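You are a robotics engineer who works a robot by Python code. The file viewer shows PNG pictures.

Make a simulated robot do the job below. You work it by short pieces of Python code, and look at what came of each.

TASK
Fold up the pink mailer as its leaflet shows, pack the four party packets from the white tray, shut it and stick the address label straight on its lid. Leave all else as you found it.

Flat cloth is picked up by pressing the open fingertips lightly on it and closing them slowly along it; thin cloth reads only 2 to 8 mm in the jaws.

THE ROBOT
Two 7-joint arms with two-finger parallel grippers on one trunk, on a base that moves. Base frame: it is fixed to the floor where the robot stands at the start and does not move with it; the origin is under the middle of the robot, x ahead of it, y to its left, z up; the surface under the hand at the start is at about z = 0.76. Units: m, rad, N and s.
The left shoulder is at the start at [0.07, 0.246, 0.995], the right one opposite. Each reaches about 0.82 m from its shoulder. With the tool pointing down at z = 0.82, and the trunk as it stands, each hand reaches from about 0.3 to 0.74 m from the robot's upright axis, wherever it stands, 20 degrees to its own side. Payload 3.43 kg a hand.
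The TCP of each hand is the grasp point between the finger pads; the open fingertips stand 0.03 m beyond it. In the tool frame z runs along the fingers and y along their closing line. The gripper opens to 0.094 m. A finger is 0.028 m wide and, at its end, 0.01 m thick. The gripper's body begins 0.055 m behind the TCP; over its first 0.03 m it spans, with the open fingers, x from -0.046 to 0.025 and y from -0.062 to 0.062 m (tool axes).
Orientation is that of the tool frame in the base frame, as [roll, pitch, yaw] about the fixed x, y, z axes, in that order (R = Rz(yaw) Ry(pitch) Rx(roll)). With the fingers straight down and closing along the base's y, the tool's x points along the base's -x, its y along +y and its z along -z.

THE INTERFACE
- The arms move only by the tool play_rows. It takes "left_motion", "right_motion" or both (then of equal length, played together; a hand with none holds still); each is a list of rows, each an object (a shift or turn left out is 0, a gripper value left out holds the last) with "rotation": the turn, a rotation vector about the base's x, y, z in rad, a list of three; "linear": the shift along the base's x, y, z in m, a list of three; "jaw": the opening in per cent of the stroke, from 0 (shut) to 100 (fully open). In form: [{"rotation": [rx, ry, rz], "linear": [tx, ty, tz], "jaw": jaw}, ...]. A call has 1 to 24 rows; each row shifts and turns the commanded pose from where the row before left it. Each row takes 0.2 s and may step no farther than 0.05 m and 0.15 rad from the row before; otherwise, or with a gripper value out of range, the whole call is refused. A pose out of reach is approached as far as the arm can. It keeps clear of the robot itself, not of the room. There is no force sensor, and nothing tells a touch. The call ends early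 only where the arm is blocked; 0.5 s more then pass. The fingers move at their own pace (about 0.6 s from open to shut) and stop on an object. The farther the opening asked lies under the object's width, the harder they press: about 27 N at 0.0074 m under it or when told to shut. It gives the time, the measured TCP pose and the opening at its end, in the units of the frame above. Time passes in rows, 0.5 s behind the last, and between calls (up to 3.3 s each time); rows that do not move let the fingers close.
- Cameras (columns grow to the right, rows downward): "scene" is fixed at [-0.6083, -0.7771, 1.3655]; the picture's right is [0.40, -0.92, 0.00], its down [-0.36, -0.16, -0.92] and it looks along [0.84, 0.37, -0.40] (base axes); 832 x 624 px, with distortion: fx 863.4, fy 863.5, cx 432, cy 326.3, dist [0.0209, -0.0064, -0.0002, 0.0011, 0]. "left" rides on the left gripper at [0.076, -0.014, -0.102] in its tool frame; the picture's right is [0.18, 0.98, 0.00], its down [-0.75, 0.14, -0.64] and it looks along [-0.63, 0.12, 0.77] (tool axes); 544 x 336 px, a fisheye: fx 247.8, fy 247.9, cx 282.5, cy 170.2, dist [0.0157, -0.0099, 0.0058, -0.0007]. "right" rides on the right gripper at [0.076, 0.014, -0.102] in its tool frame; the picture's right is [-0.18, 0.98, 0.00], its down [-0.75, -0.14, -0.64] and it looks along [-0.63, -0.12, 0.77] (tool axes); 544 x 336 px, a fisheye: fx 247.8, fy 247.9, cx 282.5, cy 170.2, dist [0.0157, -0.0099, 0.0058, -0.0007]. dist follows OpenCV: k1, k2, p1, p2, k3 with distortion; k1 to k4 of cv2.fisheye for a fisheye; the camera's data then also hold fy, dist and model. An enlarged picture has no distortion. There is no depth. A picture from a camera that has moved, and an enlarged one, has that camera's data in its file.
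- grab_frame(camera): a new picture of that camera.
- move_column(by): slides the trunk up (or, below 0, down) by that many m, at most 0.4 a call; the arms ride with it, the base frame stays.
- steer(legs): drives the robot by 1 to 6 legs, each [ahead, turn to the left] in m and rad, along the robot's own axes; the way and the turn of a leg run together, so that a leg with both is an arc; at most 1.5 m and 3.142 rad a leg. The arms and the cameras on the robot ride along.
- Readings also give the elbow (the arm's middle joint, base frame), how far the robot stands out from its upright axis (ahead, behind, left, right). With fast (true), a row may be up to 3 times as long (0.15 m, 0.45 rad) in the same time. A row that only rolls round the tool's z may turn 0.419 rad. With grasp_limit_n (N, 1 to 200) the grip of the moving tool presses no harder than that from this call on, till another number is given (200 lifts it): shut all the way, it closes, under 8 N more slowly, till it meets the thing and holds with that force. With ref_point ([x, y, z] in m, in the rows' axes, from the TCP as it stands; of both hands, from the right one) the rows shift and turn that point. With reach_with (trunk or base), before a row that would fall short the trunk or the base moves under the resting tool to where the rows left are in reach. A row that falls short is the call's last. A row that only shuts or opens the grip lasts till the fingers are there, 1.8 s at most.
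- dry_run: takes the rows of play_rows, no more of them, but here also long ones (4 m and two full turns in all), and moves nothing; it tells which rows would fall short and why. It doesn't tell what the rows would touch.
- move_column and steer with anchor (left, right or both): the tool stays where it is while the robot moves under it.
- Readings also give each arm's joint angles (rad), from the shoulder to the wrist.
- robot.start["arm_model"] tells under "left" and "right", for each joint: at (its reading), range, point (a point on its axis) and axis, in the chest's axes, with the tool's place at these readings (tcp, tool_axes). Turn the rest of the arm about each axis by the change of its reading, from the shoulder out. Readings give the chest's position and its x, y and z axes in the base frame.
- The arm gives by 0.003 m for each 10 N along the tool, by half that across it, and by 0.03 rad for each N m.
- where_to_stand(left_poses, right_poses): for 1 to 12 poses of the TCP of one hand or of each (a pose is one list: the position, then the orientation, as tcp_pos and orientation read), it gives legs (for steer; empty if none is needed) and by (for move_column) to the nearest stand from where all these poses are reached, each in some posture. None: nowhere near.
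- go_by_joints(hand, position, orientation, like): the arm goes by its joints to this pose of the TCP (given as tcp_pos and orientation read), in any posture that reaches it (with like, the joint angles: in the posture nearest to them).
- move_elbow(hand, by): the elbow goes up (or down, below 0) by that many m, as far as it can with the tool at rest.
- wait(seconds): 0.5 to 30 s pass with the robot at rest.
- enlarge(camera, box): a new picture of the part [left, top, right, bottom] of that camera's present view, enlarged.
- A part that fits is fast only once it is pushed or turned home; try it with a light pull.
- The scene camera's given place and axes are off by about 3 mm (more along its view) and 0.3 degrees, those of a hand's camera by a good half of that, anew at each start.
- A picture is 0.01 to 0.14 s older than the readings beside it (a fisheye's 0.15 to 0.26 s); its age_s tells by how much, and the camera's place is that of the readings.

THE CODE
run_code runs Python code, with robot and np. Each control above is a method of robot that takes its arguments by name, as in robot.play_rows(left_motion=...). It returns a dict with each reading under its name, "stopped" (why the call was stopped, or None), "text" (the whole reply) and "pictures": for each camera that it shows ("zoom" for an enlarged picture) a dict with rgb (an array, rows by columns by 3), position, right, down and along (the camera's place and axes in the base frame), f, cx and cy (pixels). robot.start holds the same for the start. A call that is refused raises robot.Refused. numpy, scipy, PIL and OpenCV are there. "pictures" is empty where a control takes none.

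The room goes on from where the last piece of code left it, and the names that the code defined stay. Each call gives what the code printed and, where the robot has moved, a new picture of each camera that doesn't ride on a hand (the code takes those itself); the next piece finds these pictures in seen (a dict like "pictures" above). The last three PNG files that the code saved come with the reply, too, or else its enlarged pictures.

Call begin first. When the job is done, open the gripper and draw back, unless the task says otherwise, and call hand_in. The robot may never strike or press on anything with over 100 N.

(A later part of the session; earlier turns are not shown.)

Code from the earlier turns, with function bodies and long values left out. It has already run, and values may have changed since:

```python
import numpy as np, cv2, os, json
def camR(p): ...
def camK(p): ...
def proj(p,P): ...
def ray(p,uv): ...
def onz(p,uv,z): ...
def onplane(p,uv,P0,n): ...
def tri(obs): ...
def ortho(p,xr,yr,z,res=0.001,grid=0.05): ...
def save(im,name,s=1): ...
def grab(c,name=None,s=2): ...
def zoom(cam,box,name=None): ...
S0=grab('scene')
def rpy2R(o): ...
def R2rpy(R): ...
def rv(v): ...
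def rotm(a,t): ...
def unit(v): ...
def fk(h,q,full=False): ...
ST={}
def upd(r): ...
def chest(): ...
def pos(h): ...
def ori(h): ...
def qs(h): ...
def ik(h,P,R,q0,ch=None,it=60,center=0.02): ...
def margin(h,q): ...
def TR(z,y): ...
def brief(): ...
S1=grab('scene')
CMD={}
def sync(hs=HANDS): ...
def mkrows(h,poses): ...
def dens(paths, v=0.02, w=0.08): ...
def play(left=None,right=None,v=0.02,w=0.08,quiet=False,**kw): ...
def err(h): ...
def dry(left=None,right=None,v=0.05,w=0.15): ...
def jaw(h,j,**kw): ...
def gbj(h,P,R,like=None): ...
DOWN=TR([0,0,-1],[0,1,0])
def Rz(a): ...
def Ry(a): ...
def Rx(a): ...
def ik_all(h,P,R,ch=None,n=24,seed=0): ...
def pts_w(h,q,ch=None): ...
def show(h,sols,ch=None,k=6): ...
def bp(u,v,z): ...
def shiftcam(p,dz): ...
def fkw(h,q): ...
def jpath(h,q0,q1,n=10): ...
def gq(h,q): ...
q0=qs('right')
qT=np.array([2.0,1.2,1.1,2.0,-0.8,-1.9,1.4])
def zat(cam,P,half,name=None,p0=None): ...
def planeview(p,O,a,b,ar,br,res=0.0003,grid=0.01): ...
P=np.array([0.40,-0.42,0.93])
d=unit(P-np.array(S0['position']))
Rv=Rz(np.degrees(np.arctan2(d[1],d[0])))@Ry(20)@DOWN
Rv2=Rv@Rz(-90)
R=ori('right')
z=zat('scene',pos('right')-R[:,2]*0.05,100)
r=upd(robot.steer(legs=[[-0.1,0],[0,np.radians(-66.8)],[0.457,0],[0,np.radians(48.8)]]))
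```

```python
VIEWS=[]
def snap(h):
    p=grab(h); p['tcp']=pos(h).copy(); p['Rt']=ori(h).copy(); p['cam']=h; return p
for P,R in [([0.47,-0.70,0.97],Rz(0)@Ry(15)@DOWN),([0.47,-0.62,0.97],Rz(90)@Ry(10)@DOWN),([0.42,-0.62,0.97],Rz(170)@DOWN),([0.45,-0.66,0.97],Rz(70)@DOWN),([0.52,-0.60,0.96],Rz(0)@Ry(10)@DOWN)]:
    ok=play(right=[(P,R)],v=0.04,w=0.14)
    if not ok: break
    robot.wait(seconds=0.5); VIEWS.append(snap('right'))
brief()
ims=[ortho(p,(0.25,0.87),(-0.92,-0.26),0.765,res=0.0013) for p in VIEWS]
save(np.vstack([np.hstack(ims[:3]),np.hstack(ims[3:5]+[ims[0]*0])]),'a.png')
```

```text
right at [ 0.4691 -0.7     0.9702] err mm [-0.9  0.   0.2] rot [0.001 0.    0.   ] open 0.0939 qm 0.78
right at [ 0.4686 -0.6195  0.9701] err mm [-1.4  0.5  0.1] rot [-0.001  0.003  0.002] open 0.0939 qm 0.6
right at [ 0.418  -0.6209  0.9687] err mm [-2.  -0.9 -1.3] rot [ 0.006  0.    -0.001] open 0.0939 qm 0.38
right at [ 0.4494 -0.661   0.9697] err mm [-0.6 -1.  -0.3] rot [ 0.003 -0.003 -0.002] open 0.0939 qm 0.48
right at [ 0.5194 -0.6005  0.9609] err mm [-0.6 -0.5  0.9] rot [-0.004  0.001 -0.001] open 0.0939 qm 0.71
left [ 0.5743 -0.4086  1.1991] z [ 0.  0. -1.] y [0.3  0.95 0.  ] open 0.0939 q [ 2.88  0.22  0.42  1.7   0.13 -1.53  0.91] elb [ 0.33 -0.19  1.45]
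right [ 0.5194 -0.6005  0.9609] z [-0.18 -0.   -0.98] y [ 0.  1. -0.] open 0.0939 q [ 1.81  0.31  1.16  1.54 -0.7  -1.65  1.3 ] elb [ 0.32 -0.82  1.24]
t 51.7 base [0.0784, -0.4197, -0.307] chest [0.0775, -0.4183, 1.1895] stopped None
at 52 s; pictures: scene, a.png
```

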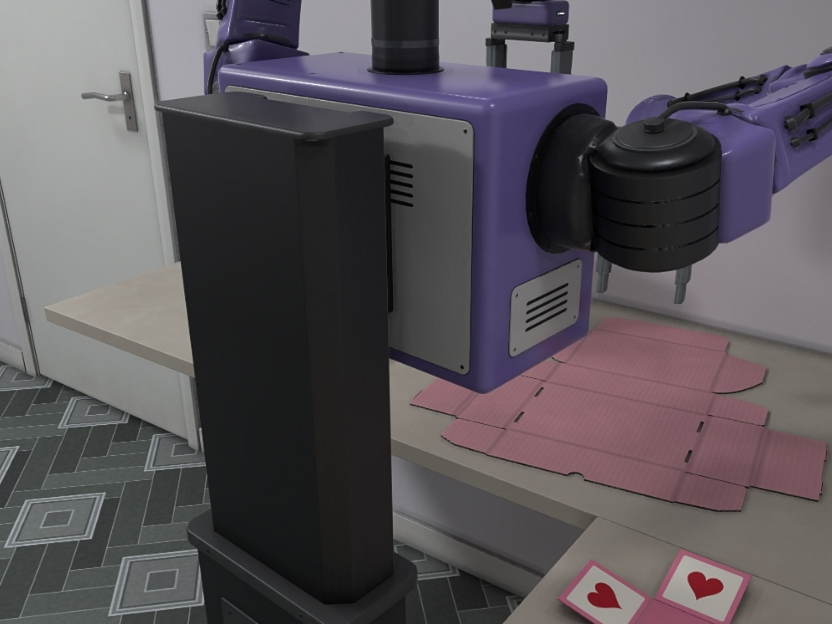

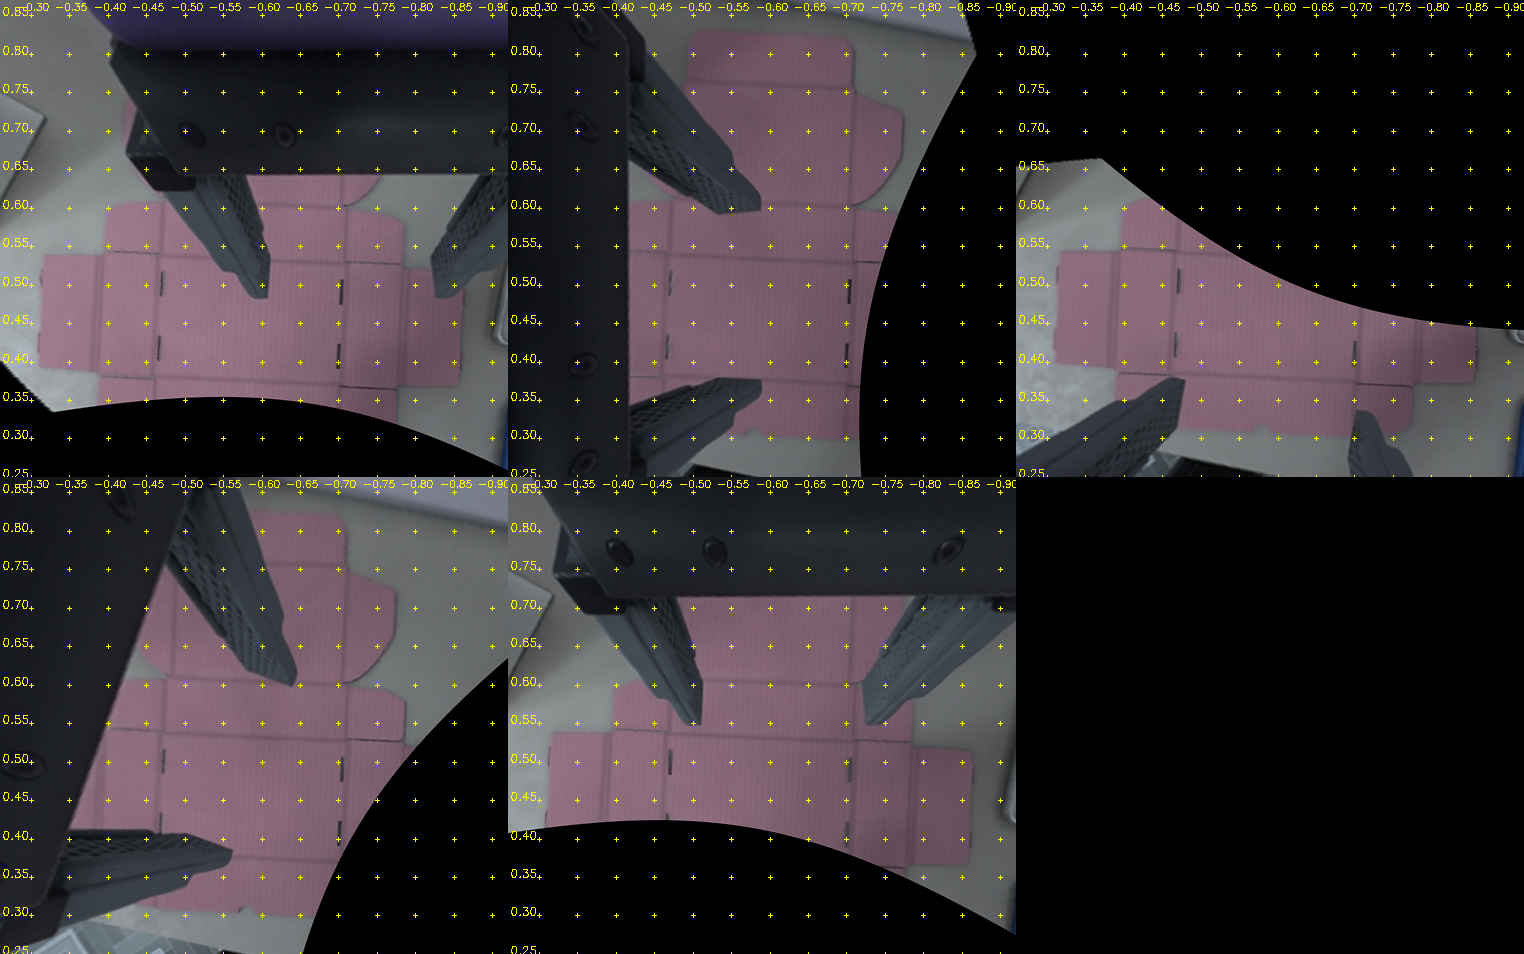

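```python
play(right=[([0.42,-0.85,1.0],Rz(45)@DOWN)],v=0.04,w=0.14)
robot.wait(seconds=0.5); VIEWS.append(snap('right'))
for P,R in [([0.50,-0.50,0.98],Rz(0)@Ry(10)@DOWN),([0.47,-0.56,0.97],Rz(-90)@Ry(10)@DOWN),([0.42,-0.55,0.97],Rz(-140)@DOWN),([0.45,-0.50,0.97],Rz(-60)@DOWN),([0.47,-0.58,0.94],Rz(0)@Ry(10)@DOWN)]:
    ok=play(left=[(P,R)],v=0.04,w=0.14)
    if not ok: break
    robot.wait(seconds=0.5); VIEWS.append(snap('left'))
brief()
ims=[ortho(p,(0.25,0.87),(-0.92,-0.26),0.765,res=0.0013) for p in VIEWS[5:]]
while len(ims)<6: ims.append(ims[0]*0)
save(np.vstack([np.hstack(ims[:3]),np.hstack(ims[3:6])]),'a.png')
```

```text
right at [ 0.4195 -0.8487  0.9976] err mm [-0.5  1.3 -2.4] rot [ 0.    -0.003 -0.001] open 0.0939 qm 0.52
left at [ 0.5006 -0.4997  0.9812] err mm [0.6 0.3 1.2] rot [ 0.001  0.002 -0.001] open 0.0939 qm 0.3
left at [ 0.4701 -0.5602  0.9697] err mm [ 0.1 -0.2 -0.3] rot [ 0.     0.001 -0.001] open 0.0939 qm 0.26
left at [ 0.42   -0.5504  0.9697] err mm [ 0.  -0.4 -0.3] rot [0.002 0.006 0.001] open 0.0939 qm 0.47
left at [ 0.4489 -0.4988  0.9697] err mm [-1.1  1.2 -0.3] rot [-0.004  0.002  0.001] open 0.0939 qm 0.39
left at [ 0.4704 -0.5807  0.9393] err mm [ 0.4 -0.7 -0.7] rot [-0.002  0.001 -0.   ] open 0.0939 qm 0.16
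left [ 0.4704 -0.5807  0.9393] z [-0.18 -0.   -0.98] y [ 0.  1. -0.] open 0.0939 q [ 2.28 -0.24  0.6   1.61  0.03 -0.94  1.31] elb [ 0.41 -0.36  1.36]
right [ 0.4185 -0.8493  0.9979] z [ 0. -0. -1.] y [-0.71  0.71 -0.  ] open 0.0939 q [ 1.88  1.23  1.2   2.   -0.97 -1.76  0.2 ] elb [ 0.11 -0.96  1.22]
t 68.4 base [0.0784, -0.4197, -0.307] chest [0.0778, -0.4185, 1.1944] stopped None
at 69 s; pictures: scene, a.png
```

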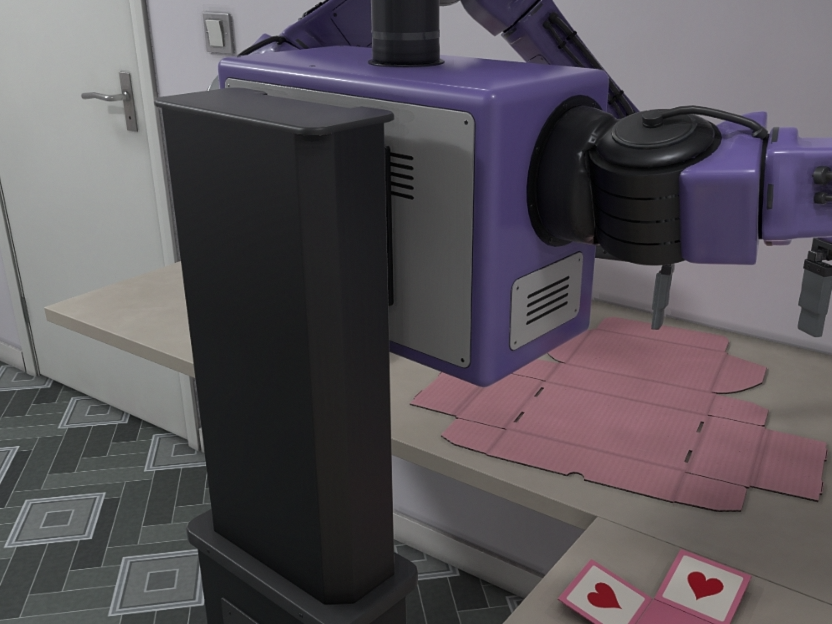

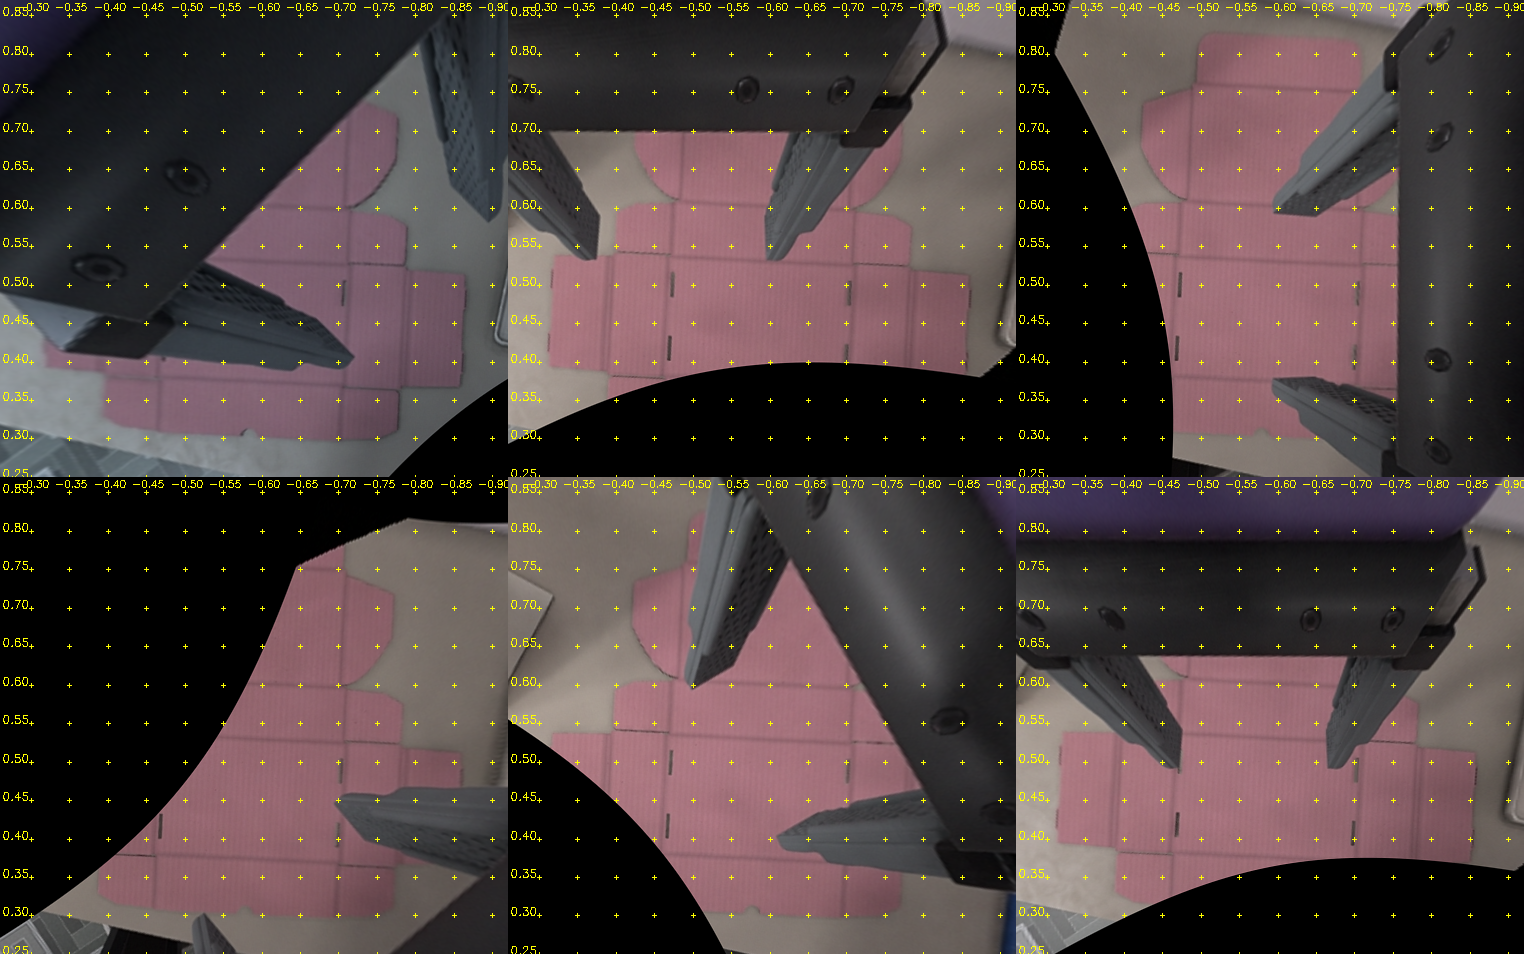

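```python
ZT=[zoom('scene',b) for b in ([400,350,620,515],[610,360,832,526],[590,290,810,455],[440,300,660,465])]
B=Rz(-2.3); O=np.array([0.463,-0.583,0.765])
ims=[planeview(z,O,-B[:,1],-B[:,0],(-0.3,0.3),(-0.4,0.18),res=0.0004,grid=0.02) for z in ZT]
im=ims[0].copy()
for k in ims[1:]:
    m=(cv2.erode((k.sum(2)>0).astype(np.uint8),np.ones((5,5)))>0); im[m]=k[m]
save(im,'a.png')
```

```text
at 69 s; pictures: a.png
```

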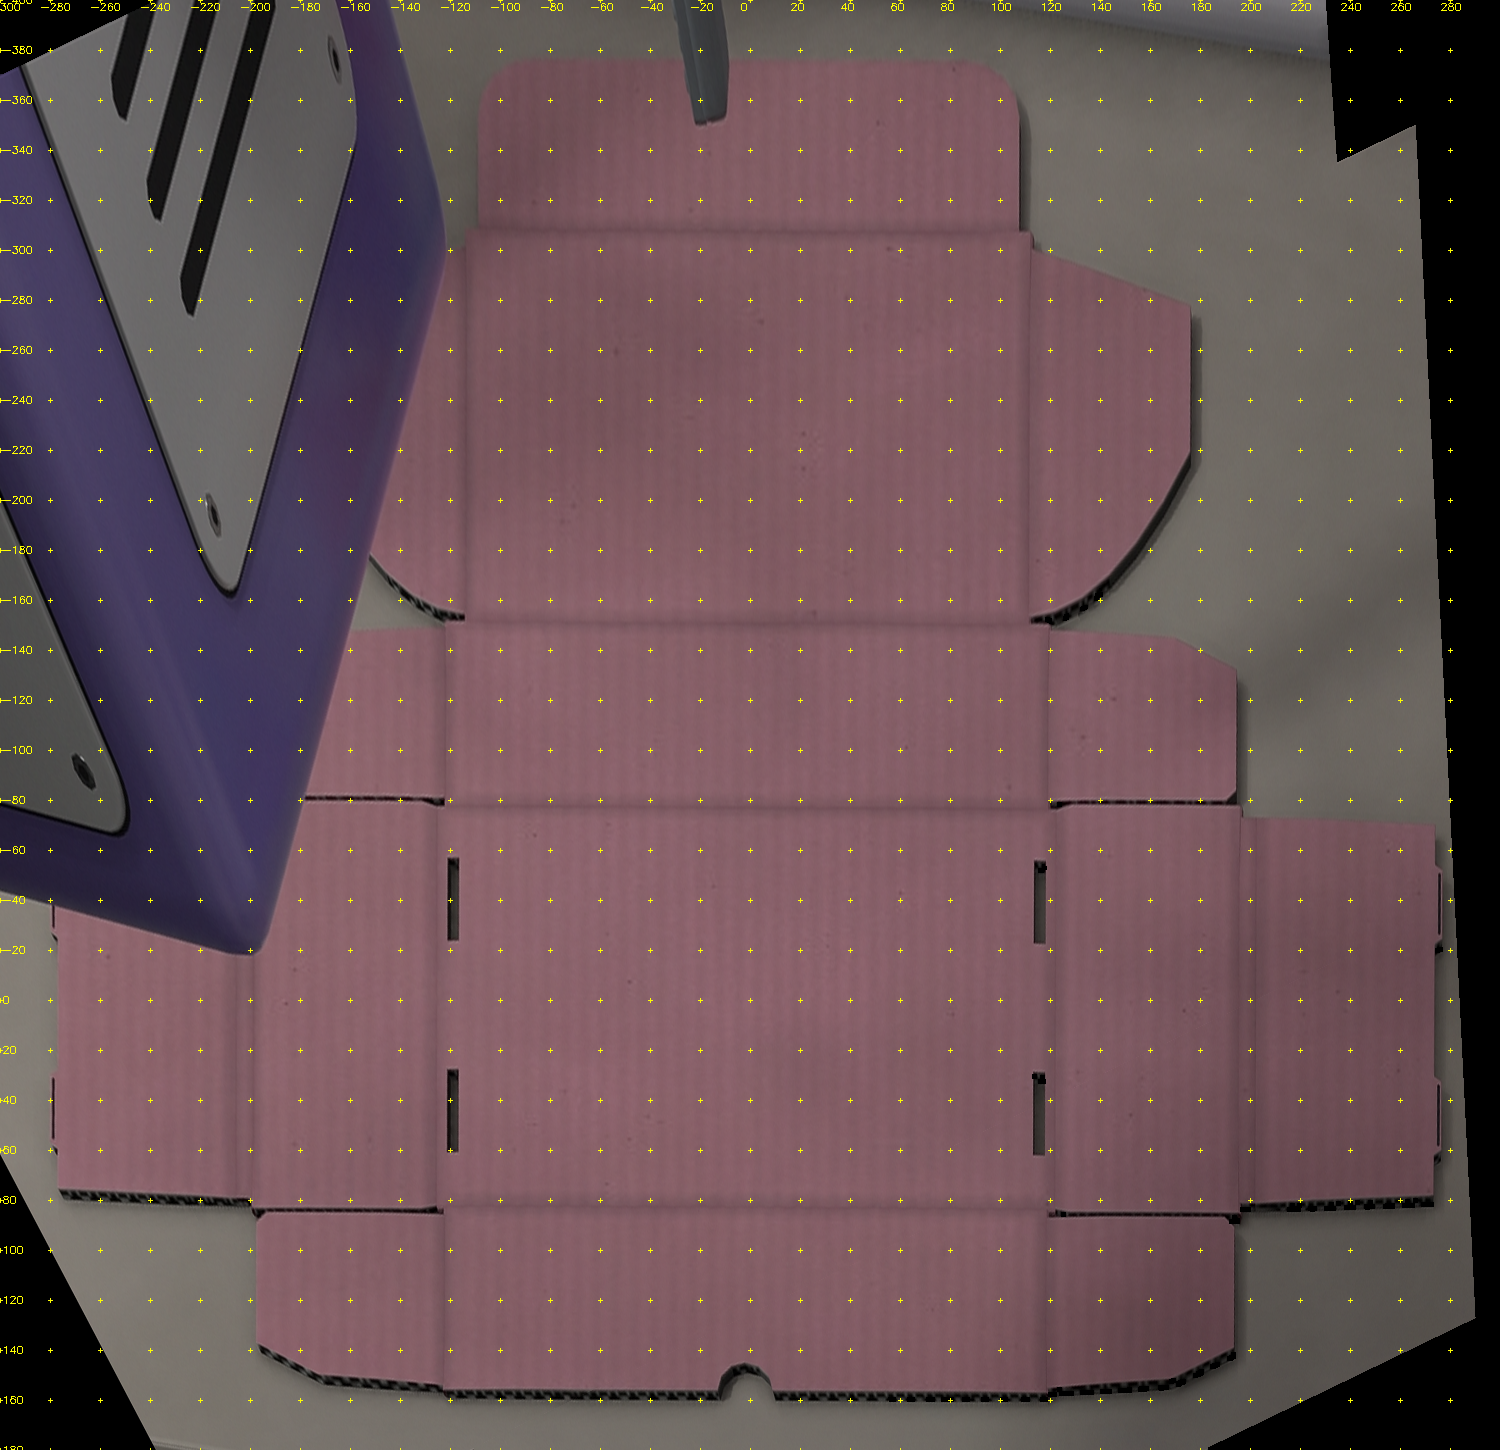

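```python
from scipy.optimize import least_squares
from scipy.ndimage import map_coordinates
segs=[] # (u0,v0,u1,v1) mm, outward normal computed by sign
def add(a,b,n):
    for s in (1,-1): segs.append((np.array([a[0],a[1]*s]),np.array([b[0],b[1]*s]),np.array([n[0],n[1]*s],float)))
add((-153.5,20),(-153.5,115),(-1,0)); add((-132,196),(-90,196),(0,1)); add((-75.3,210),(-74,270),(-1,0)); add((75.3,210),(74,270),(1,0))
add((-18,276),(18,276),(0,1)); add((90,196),(130,196),(0,1)); add((222,177),(275,177),(0,1)); add((315,108),(350,108),(0,1)); add((378,0),(378,80),(1,0))
MP=[];MN=[];MS=[]
for i,(a,b,n) in enumerate(segs):
    for s in np.linspace(0,1,int(np.linalg.norm(b-a)/5)+1): MP.append(a+(b-a)*s); MN.append(n); MS.append(i//2)
MP=np.array(MP)/1000; MN=np.array(MN); MS=np.array(MS)
def blankpts(x,P2):
    return np.c_[P2*x[4],np.zeros(len(P2))]@Rz(x[2]).T+np.array([x[0],x[1],x[3]])
def corr(p,c):
    q=dict(p); Rc=camR(p); q['position']=np.array(p['position'])+Rc.T@c[:3]; Rn=rv(c[3:])@Rc
    q['right'],q['down'],q['along']=Rn; return q
def detect(p,x,rng=0.008):
    im=p['rgb'].astype(float); red=(im[...,0]-im[...,1])/(im.sum(2)/3+20); br=im.sum(2)/3
    ts=np.arange(-rng,rng,0.0002); out=[]
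    for k in range(len(MP)):
        uv=proj(p,blankpts(x,MP[k]+ts[:,None]*MN[k]))
        if uv.min()<3 or uv[:,0].max()>im.shape[1]-4 or uv[:,1].max()>im.shape[0]-4: continue
        d=im[...,0]-im[...,1]
        r=map_coordinates(d,uv[:,::-1].T,order=1); b=map_coordinates(br,uv[:,::-1].T,order=1)
        ri,ro=r[:8].mean(),r[-8:].mean()
        if ri-ro<18 or ro>16 or b[-8:].mean()<0.7*b[:8].mean() or r[:12].std()>3 or r[-12:].std()>3: continue
        mid=(ri+ro)/2; j=np.where(r<mid)[0][0]
        t=ts[j-1]+(r[j-1]-mid)/(r[j-1]-r[j])*0.0002
        out.append((k,proj(p,blankpts(x,(MP[k]+t*MN[k])[None]))[0]))
    return out
x0=np.array([0.457,-0.586,-2.6,0.766,0.997])
ALL=VIEWS+[dict(z,cam='scene') for z in [S1]]
ci={'left':0,'right':1,'scene':2}
par=np.r_[x0,np.zeros(18),np.zeros(9)]
for it in range(3):
    obs=[]
    for p in ALL:
        c=par[5+6*ci[p['cam']]:][:6]; o=detect(corr(p,c),par[:5],0.014 if it==0 else 0.008)
        obs.append((np.array([k for k,_ in o]),np.array([u for _,u in o])))
    def res(par):
        x=par[:5]; out=[]
        for p,(k,uv) in zip(ALL,obs):
            if len(k)==0: continue
            c=par[5+6*ci[p['cam']]:][:6]; X=onz(corr(p,c),uv,x[3])
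            L=((X-np.array([x[0],x[1],x[3]]))@Rz(x[2]))[:,:2]/x[4]
            out.append((((L-MP[k])*MN[k]).sum(1)-par[23:][MS[k]])/0.001*0.4)
        pr=np.r_[np.tile([1/0.0015]*3+[1/0.003]*3,2),[1/0.003]*3+[1/0.005]*3]
        return np.r_[np.concatenate(out),par[5:23]*pr,par[23:]/0.001]
    sol=least_squares(res,par,loss='soft_l1',x_scale=np.r_[0.001,0.001,0.1,0.001,0.001,np.full(27,0.001)]); par=sol.x
    print(par[:5],[len(o[0]) for o in obs],np.std(sol.fun[:-27])/0.4)
print(par[5:23].reshape(3,6)*1000); print(par[23:]*1000)
```

```text
[ 0.4549 -0.5849 -2.412   0.761   0.991 ] [91, 83, 110, 82, 73, 124, 74, 86, 82, 75, 69, 208] 0.9078025667189299
[ 0.4547 -0.5849 -2.3735  0.7606  0.9911] [95, 84, 113, 82, 76, 125, 81, 90, 90, 78, 72, 208] 0.8073536577938121
[ 0.4547 -0.5849 -2.3711  0.7606  0.9911] [95, 84, 113, 82, 76, 125, 81, 90, 90, 78, 72, 208] 0.8071077937983124
[[ 2.4527  0.3264  0.6245 -3.2336 -1.1873  8.5121]
 [ 0.2404 -1.5221  3.6102  4.1347 -3.0242  1.9544]
 [ 4.1561  2.5341  1.8235  4.3757  1.4876  0.2697]]
[-0.6307  0.0968  0.4324  0.4716  0.0973  0.1833  0.0865  0.188  -0.6815]
at 69 s; pictures: none, as the robot has not moved
```

```python
CAL={k:par[5+6*i:][:6].copy() for k,i in ci.items()}
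def cg(c,name=None,s=2): 
    p=corr(grab(c,name,s),CAL[c]); p['cam']=c; return p
def cz(c,P,half,name=None):
    p0=cg(c); return corr(zat(c,P,half,name,p0),CAL[c])
BOX={'c':np.array([0.4547,-0.5849,0.758]),'yaw':-2.37}
def BR(): return Rz(BOX['yaw'])
def bp(u,v,z=0): return BOX['c']+BR()@np.array([u,v,z])
def tob(P): return (np.array(P)-BOX['c'])@BR()
RL=BR()@DOWN
P=bp(0.04,0.0); 
play(left=[([P[0],P[1],0.83],RL,0),([P[0],P[1],0.801],RL,0)],v=0.02)
def probe(h,z0,z1,dz=0.001,stop=0.0025):
    P,R=CMD[h]; log=[]; e0=None
    for z in np.arange(z0,z1-1e-6,-dz):
        play(**{h:[([P[0],P[1],z],R)]},quiet=True); e=pos(h)[2]-z; log.append((round(z,4),round(pos(h)[2],4)))
        if e0 is None: e0=e
        if e-e0>stop: break
    print([(float(a),float(b)) for a,b in log]); return log
probe('left',0.799,0.782); brief()
```

```text
left at [ 0.4949 -0.5878  0.8014] err mm [ 0.2 -1.2  0.4] rot [ 0.004  0.001 -0.   ] open 0.0001 qm 0.14
[(0.799, 0.7994), (0.798, 0.797), (0.797, 0.7962), (0.796, 0.7964), (0.795, 0.7963), (0.794, 0.795), (0.793, 0.7929), (0.792, 0.7928), (0.791, 0.7928), (0.79, 0.7928), (0.789, 0.7927)]
left [ 0.4939 -0.5875  0.7927] z [ 0.  0. -1.] y [0.04 1.   0.  ] open 0.0001 q [ 1.81 -0.25  0.58  1.39 -0.72 -0.76  1.65] elb [ 0.45 -0.37  1.24]
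right [ 0.4193 -0.8495  0.9981] z [ 0. -0. -1.] y [-0.71  0.71 -0.01] open 0.0939 q [ 1.85  1.23  1.23  2.   -0.97 -1.77  0.2 ] elb [ 0.11 -0.96  1.22]
t 76.6 base [0.0784, -0.4197, -0.307] chest [0.0768, -0.4186, 1.1967] stopped None
at 77 s; pictures: scene
```

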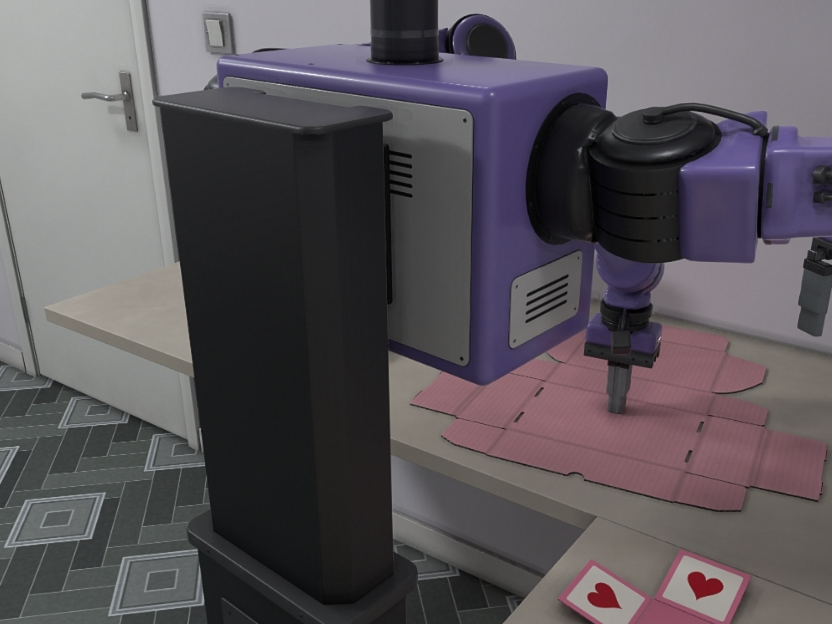

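```python
P=CMD['left'][0]; play(left=[([P[0],P[1],0.82],None)])
def res2(p_): return np.r_[res(p_),(p_[3]-0.7628)/0.0001]
sol=least_squares(res2,par,loss='soft_l1',x_scale=np.r_[0.001,0.001,0.1,0.001,0.001,np.full(27,0.001)]) 
def res2(p_):
    p_=p_.copy(); p_[3]=0.7628; return res(p_)
sol=least_squares(res2,par,loss='soft_l1',x_scale=np.r_[0.001,0.001,0.1,0.001,0.001,np.full(27,0.001)]); par2=sol.x; par2[3]=0.7628
print(par2[:5],np.std(sol.fun[:-27])/0.4); print(par2[5:23].reshape(3,6)*1000); print(par2[23:]*1000)
CAL={k:par2[5+6*i:][:6].copy() for k,i in ci.items()}
BOX={'c':np.array([par2[0],par2[1],0.7614]),'yaw':par2[2]}
src5=r'''
ANG=dict(F=0,Bk=0,FL=0,FR=0,BL=0,BRr=0,L1=0,L2=0,L3=0,R1=0,R2=0,R3=0,lid=0,T=0,WL=0,WR=0)
DIM=dict(W=0.0791,L=0.1229,H=0.0724,ev=0.1194,el=0.0745,so=0.0724,sp=0.0065,si=0.0712,lid=0.1543,lv=0.1115,wl=0.0637,tl=0.068)
def child(fr,org,d,ang):
    # fr=(O,A,Bv,N): A = outward length axis, Bv = hinge axis, N = inside normal
    O,A,Bv,N=fr; O2=O+A*org[0]+Bv*org[1]; a=A*d[0]+Bv*d[1]
    b=Bv if abs(d[0])>0.5 else A
    t=np.radians(ang); return (O2,a*np.cos(t)+N*np.sin(t),b,N*np.cos(t)-a*np.sin(t))
def model(A=None,box=None):
    a=dict(ANG); a.update(A or {}); D=DIM; box=box or BOX; R=Rz(box['yaw'])
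    base=(np.array(box['c']),R[:,0],R[:,1],R[:,2]); M={}
    def put(n,fr,poly): M[n]=(fr,np.array([fr[0]+fr[1]*p[0]+fr[2]*p[1] for p in poly]))
    def rect(l,w,w2=None): w2=w2 or w; return [(0,-w),(l,-w2),(l,w2),(0,w)]
    put('base',base,[(-D['W'],-D['L']),(D['W'],-D['L']),(D['W'],D['L']),(-D['W'],D['L'])])
    ear=[(0,0.002),(D['el'],0.002),(D['el'],0.055),(0.05,0.067),(0,0.0705)]
    for n,s,e in (('F',-1,('FL','FR')),('Bk',1,('BL','BRr'))):
        f=child(base,(s*D['W'],0),(s,0),a[n]); put(n,f,rect(D['H'],D['ev']))
        for en,sv in zip(e,(1,-1)): put(en,child(f,(0,sv*D['ev']),(0,sv),a[en]),ear)
    for n,s in (('L',1),('R',-1)):
        f=child(base,(0,s*D['L']),(0,s),a[n+'1']); put(n+'1',f,rect(D['so'],0.0805))
        f=child(f,(D['so'],0),(1,0),a[n+'2']); put(n+'2',f,rect(D['sp'],0.075))
        f=child(f,(D['sp'],0),(1,0),a[n+'3']); put(n+'3',f,rect(D['si'],0.0748,0.073))
    f=child(M['Bk'][0],(D['H'],0),(1,0),a['lid']); put('lid',f,rect(D['lid'],D['lv']))
    put('T',child(f,(D['lid'],0),(1,0),a['T']),[(0,-.107),(.05,-.107),(.063,-.101),(D['tl'],-.088),(D['tl'],.088),(.063,.101),(.05,.107),(0,.107)])
    wing=[(0,0.002),(0.012,0.005),(0.028,0.016),(0.045,0.034),(D['wl'],0.066),(D['wl'],0.126),(0,0.149)]
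    for en,sv in (('WL',1),('WR',-1)): put(en,child(f,(0,sv*D['lv']),(0,sv),a[en]),wing)
    return M
def overlay(p,A=None,names=None,s=2,box=None,col=(0,255,0)):
    im=cv2.resize(p['rgb'],None,fx=s,fy=s,interpolation=cv2.INTER_CUBIC) if s!=1 else p['rgb'].copy()
    for n,(fr,poly) in model(A,box).items():
        if names and n not in names: continue
        pts=np.vstack([np.linspace(poly[i],poly[(i+1)%len(poly)],12) for i in range(len(poly))])
        ok=((pts-p['position'])@p['along'])>0.01; uv=(proj(p,pts)+0.5)*s-0.5
        for i in range(len(uv)-1):
            if ok[i] and ok[i+1] and np.abs(uv[i:i+2]).max()<5000: cv2.line(im,tuple((uv[i]*8).astype(int)),tuple((uv[i+1]*8).astype(int)),col,1,cv2.LINE_AA,3)
    return im
def handboxes(op):
    o=op/2; bx=[]
    for s in (1,-1):
        bx.append(('tip',[-.014,.014],sorted([s*o,s*(o+.0112)]),[0,.03])); bx.append(('fin',[-.0145,.0145],sorted([s*o,s*(o+.0155)]),[-.055,0]))
    bx+=[('body',[-.025,.025],[-max(.049,o+.015),max(.049,o+.015)],[-.108,-.055]),('side',[-.046,-.025],[-.03,.03],[-.1,-.06]),('flange',[-.036,.036],[-.036,.036],[-.15,-.108]),('cam',[.066,.104],[-.034,.034],[-.135,-.098]),('wrist',[-.05,.05],[-.05,.05],[-.24,-.15])]
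    return bx
def ppoints(M,step=0.004):
    out={}
    for n,(fr,poly) in M.items():
        O,A,Bv,N=fr; q=np.c_[(poly-O)@A,(poly-O)@Bv].astype(np.float32)
        g=np.array([(a,b) for a in np.arange(q[:,0].min(),q[:,0].max(),step) for b in np.arange(q[:,1].min(),q[:,1].max(),step)],np.float32)
        from matplotlib.path import Path
        g=g[Path(q).contains_points(g)]
        e=np.vstack([np.linspace(q[i],q[(i+1)%len(q)],int(np.linalg.norm(q[i]-q[(i+1)%len(q)])/0.002)+2) for i in range(len(q))])
        g=np.vstack([g,e]); out[n]=O+g[:,:1]*A+g[:,1:]*Bv
    return out
'''
src5=src5.replace("        from matplotlib.path import Path\n        g=g[Path(q).contains_points(g)]\n","        qq=(q*1000).reshape(-1,1,2); g=g[np.array([cv2.pointPolygonTest(qq,(float(a*1000),float(b*1000)),False)>=0 for a,b in g])]\n")
src5+=r'''
def clear(P,R,op,A=None,thr=0.006,box=None):
    pp=ppoints(model(A,box)); out=[]
    for n,pts in pp.items():
        L=(pts-np.array(P))@R; best=(9,None)
        for nm,x,y,z in handboxes(op):
            lo=np.array([x[0],y[0],z[0]]); hi=np.array([x[1],y[1],z[1]]); d=np.maximum(lo-L,L-hi)
            dd=np.where((d<0).all(1),d.max(1),np.linalg.norm(np.maximum(d,0),axis=1)).min()-0.0014
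            if dd<best[0]: best=(dd,nm)
        if best[0]<thr: out.append(f'{n}:{best[1]}:{best[0]*1000:.1f}')
    zm=min(((np.array([[a,b,c] for a in x for b in y for c in z])@R.T+P)[:,2].min(),nm) for nm,x,y,z in handboxes(op))
    if zm[0]-0.76<thr: out.append(f'table:{zm[1]}:{(zm[0]-0.76)*1000:.1f}')
    return out
def tcp_for(point,R,local): return np.array(point)-R@np.array(local,float)
'''
open('h5.py','w').write(src5); exec(src5)
save(overlay(cz('scene',bp(0.05,0),230),s=1),'a.png'); save(overlay(cg('right')),'b.png')
```

```text
left at [ 0.495  -0.5872  0.8193] err mm [ 0.3 -0.6 -0.7] rot [ 0.003  0.001 -0.   ] open 0.0001 qm 0.18
[ 0.4548 -0.5849 -2.394   0.7628  0.9908] 0.8325616044375084
[[ 2.5088  1.5294 -1.0954 -2.8844 -1.0141  8.1843]
 [ 0.2199 -0.5226  1.8047  4.9586 -2.7769  1.573 ]
 [ 4.1703  0.7102  1.7014  4.1877  1.2851  0.1146]]
[-0.5458  0.0922  0.3675  0.5052  0.0689  0.1947  0.078   0.2268 -0.7214]
at 78 s; pictures: scene, a.png, b.png
```

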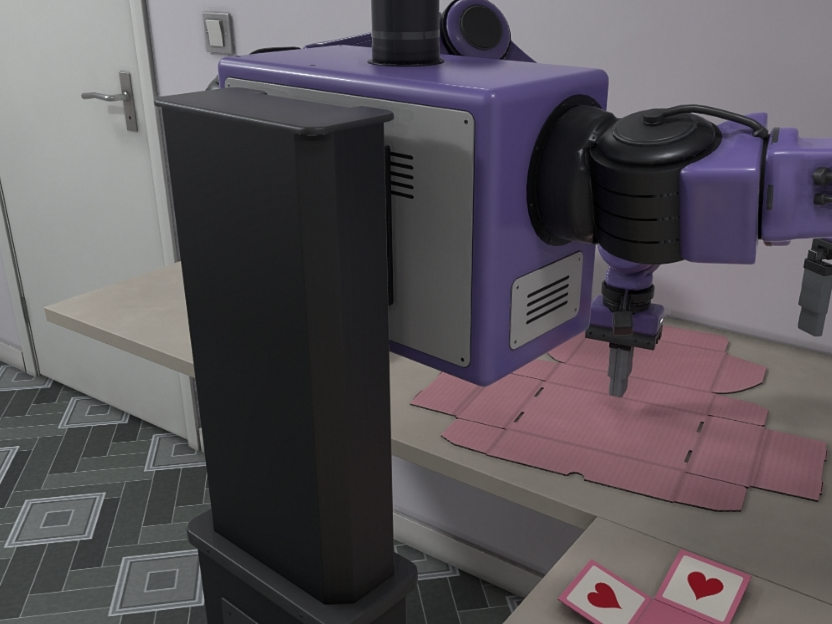

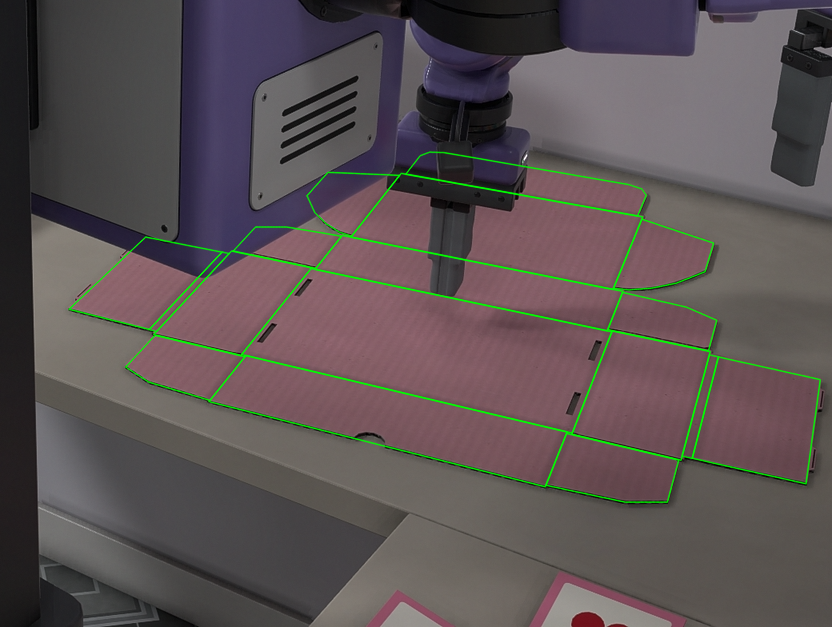

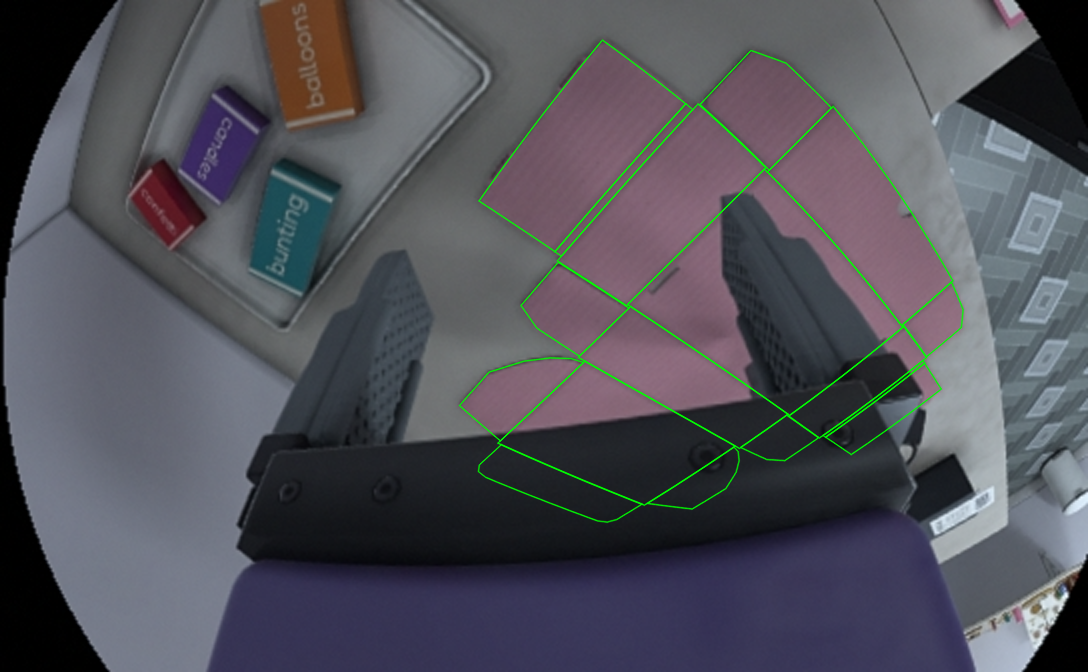

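```python
def lowest(R,op):
    pts=np.array([[a,s*b,0.03] for a in(-.014,.014) for s in(1,-1) for b in(op/2,op/2+.0112)]); w=pts@R.T; return pts[w[:,2].argmin()]
def hold_pose(u,v,R,press=0.003,op=0.0,ztop=0.7628):
    P=bp(u,v); tipc=R@np.array([0,0,0.03]); P=P-tipc; P[2]=ztop-press-(R@lowest(R,op))[2]; return P
RLh=BR()@Rx(-15)@Ry(10)@Rz(-90)@DOWN; print(RLh)
Ph=hold_pose(0.052,-0.02,RLh,press=0)
RP=BR()@Ry(-2.5)@Rz(90)@DOWN
Pp=tcp_for(bp(-0.158,-0.035,0.0),RP,[0,0.047,0.03])
up=np.array([0,0,1.])
dry(left=[(Ph+up*0.03,RLh),(Ph,RLh),(Ph,RLh)],right=[(Pp+up*0.15,RP),(Pp+up*0.03,RP),(Pp,RP)])
play(left=[(Ph+up*0.03,RLh),(Ph+up*0.003,RLh)],w=0.14)
probe('left',Ph[2]+0.002,Ph[2]-0.006,stop=0.003); print(Ph)
play(right=[(Pp+up*0.12,RP,100),(Pp+up*0.006,RP)],w=0.14,v=0.03)
probe('right',Pp[2]+0.003,Pp[2]-0.006,stop=0.0015); print(Pp)
brief()
save(overlay(cz('scene',bp(-0.14,-0.035,0.01),70),s=1),'a.png'); save(overlay(cg('right')),'b.png')
```

```text
[[ 0.0403  0.9821 -0.1841]
 [ 0.9651 -0.086  -0.2474]
 [-0.2588 -0.1677 -0.9513]]
every row is in reach
left at [ 0.5119 -0.5996  0.8006] err mm [0.5 0.  0.8] rot [-0.004  0.     0.001] open 0.0001 qm 0.56
[(0.7988, 0.7986), (0.7978, 0.7989), (0.7968, 0.7987), (0.7958, 0.7976), (0.7948, 0.7971), (0.7938, 0.7947), (0.7928, 0.7945), (0.7918, 0.7944), (0.7908, 0.7943)]
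[ 0.5114 -0.5996  0.7968]
right at [ 0.3385 -0.6149  0.8007] err mm [-2.6  0.3  1.3] rot [0.    0.002 0.001] open 0.0939 qm 0.32
[(0.7964, 0.7964), (0.7954, 0.7953), (0.7944, 0.7943), (0.7934, 0.7924), (0.7924, 0.7924), (0.7914, 0.7921), (0.7904, 0.792)]
[ 0.3411 -0.6152  0.7934]
left [ 0.5107 -0.5998  0.7943] z [-0.18 -0.25 -0.95] y [ 0.98 -0.08 -0.16] open 0.0001 q [ 1.48  0.16  1.02  1.34 -1.01 -0.9  -0.07] elb [ 0.5  -0.28  1.16]
right [ 0.3405 -0.6149  0.792 ] z [ 0.04 -0.   -1.  ] y [-1.    0.04 -0.04] open 0.0938 q [ 1.35  0.7   1.06  2.17 -1.78 -1.36  0.2 ] elb [ 0.24 -0.9   1.13]
t 91.7 base [0.0784, -0.4197, -0.307] chest [0.0762, -0.4179, 1.1981] stopped None
at 92 s; pictures: scene, a.png, b.png
```

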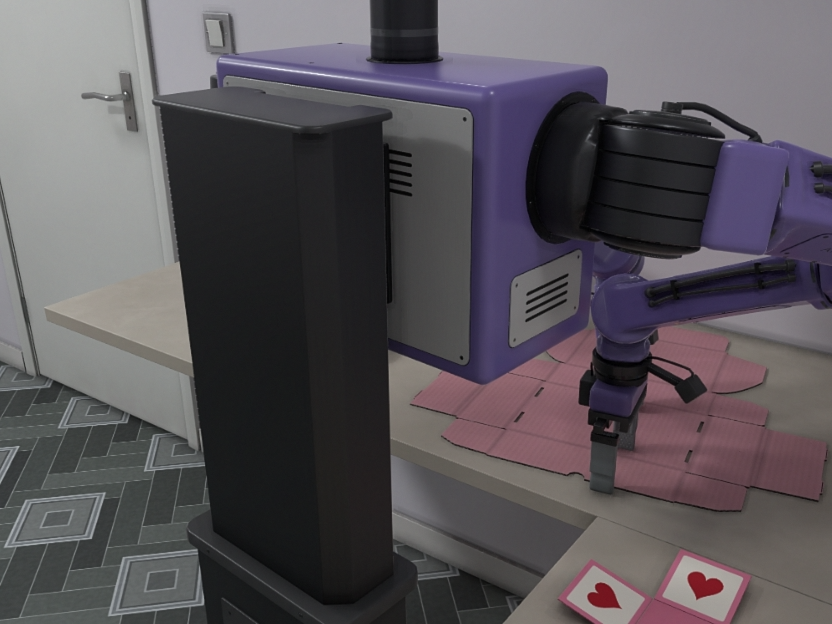

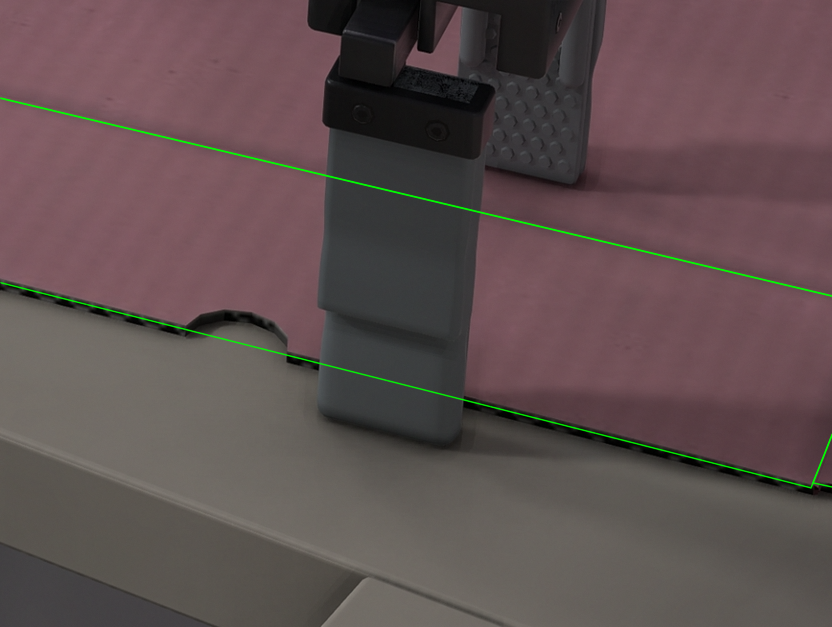

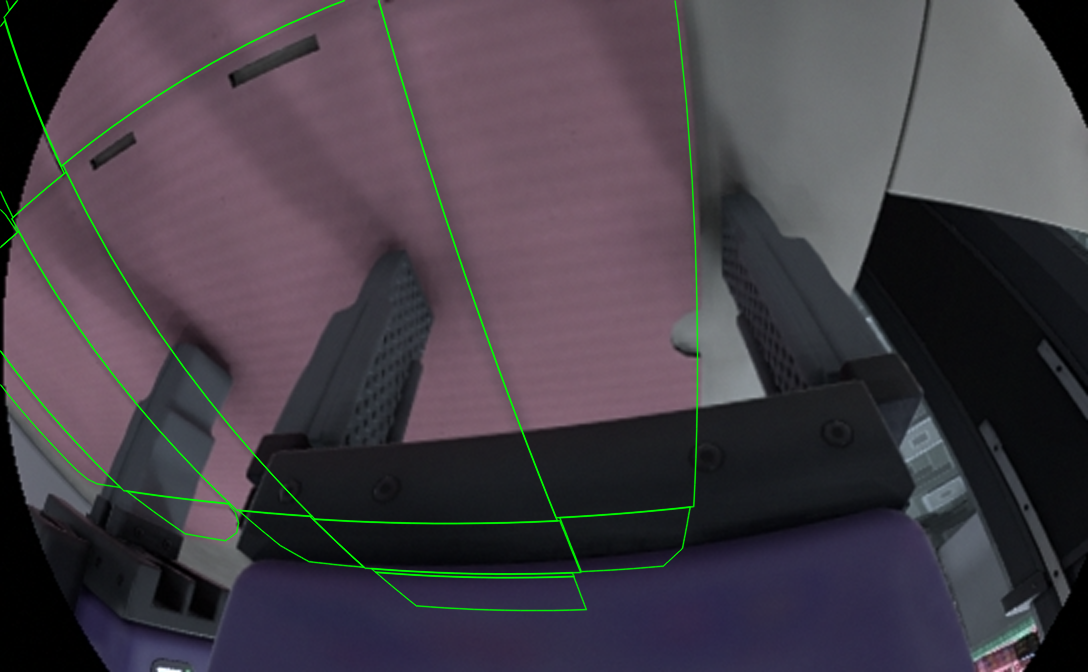

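```python
def padpt(h,s=1,op=None):
    op=ST[h+'_opening'] if op is None else op
    return pos(h)+ori(h)@np.array([0,s*op/2,0.03])
zc=CMD['right'][0][2]+0.0005
for u in (-0.154,-0.152,-0.1505,-0.149):
    P=tcp_for(bp(u,-0.035,0),RP,[0,0.047,0.03]); P[2]=zc
    play(right=[(P,RP)],quiet=True); print(u,tob(padpt('right')),tob(pos('left')))
save(overlay(cz('right',padpt('right'),90),s=1),'a.png')
P0=P.copy()
for dz in (0.003,0.006,0.010):
    P=P0+up*dz+BR()[:,0]*(0.0724-np.sqrt(0.0724**2-dz**2))
    play(right=[(P,RP)],quiet=True,v=0.002); print(dz,tob(padpt('right')),tob(pos('left')))
save(overlay(cz('scene',bp(-0.14,-0.035,0.01),70),s=1),'b.png'); save(overlay(cg('right')),'c.png')
```

```text
-0.154 [-0.1553 -0.0355 -0.0014] [ 0.0564 -0.0126  0.0329]
-0.152 [-0.1552 -0.0349 -0.0016] [ 0.0564 -0.0126  0.0329]
-0.1505 [-0.1537 -0.0356 -0.0016] [ 0.0564 -0.0126  0.0329]
-0.149 [-0.1518 -0.0354 -0.0005] [ 0.0564 -0.0126  0.0329]
0.003 [-0.1511 -0.0361  0.0017] [ 0.0576 -0.0125  0.0335]
0.006 [-0.1515 -0.0366  0.0024] [ 0.0576 -0.0125  0.0335]
0.01 [-0.1508 -0.0351  0.0062] [ 0.0576 -0.0125  0.0337]
at 97 s; pictures: scene, a.png, b.png, c.png
```

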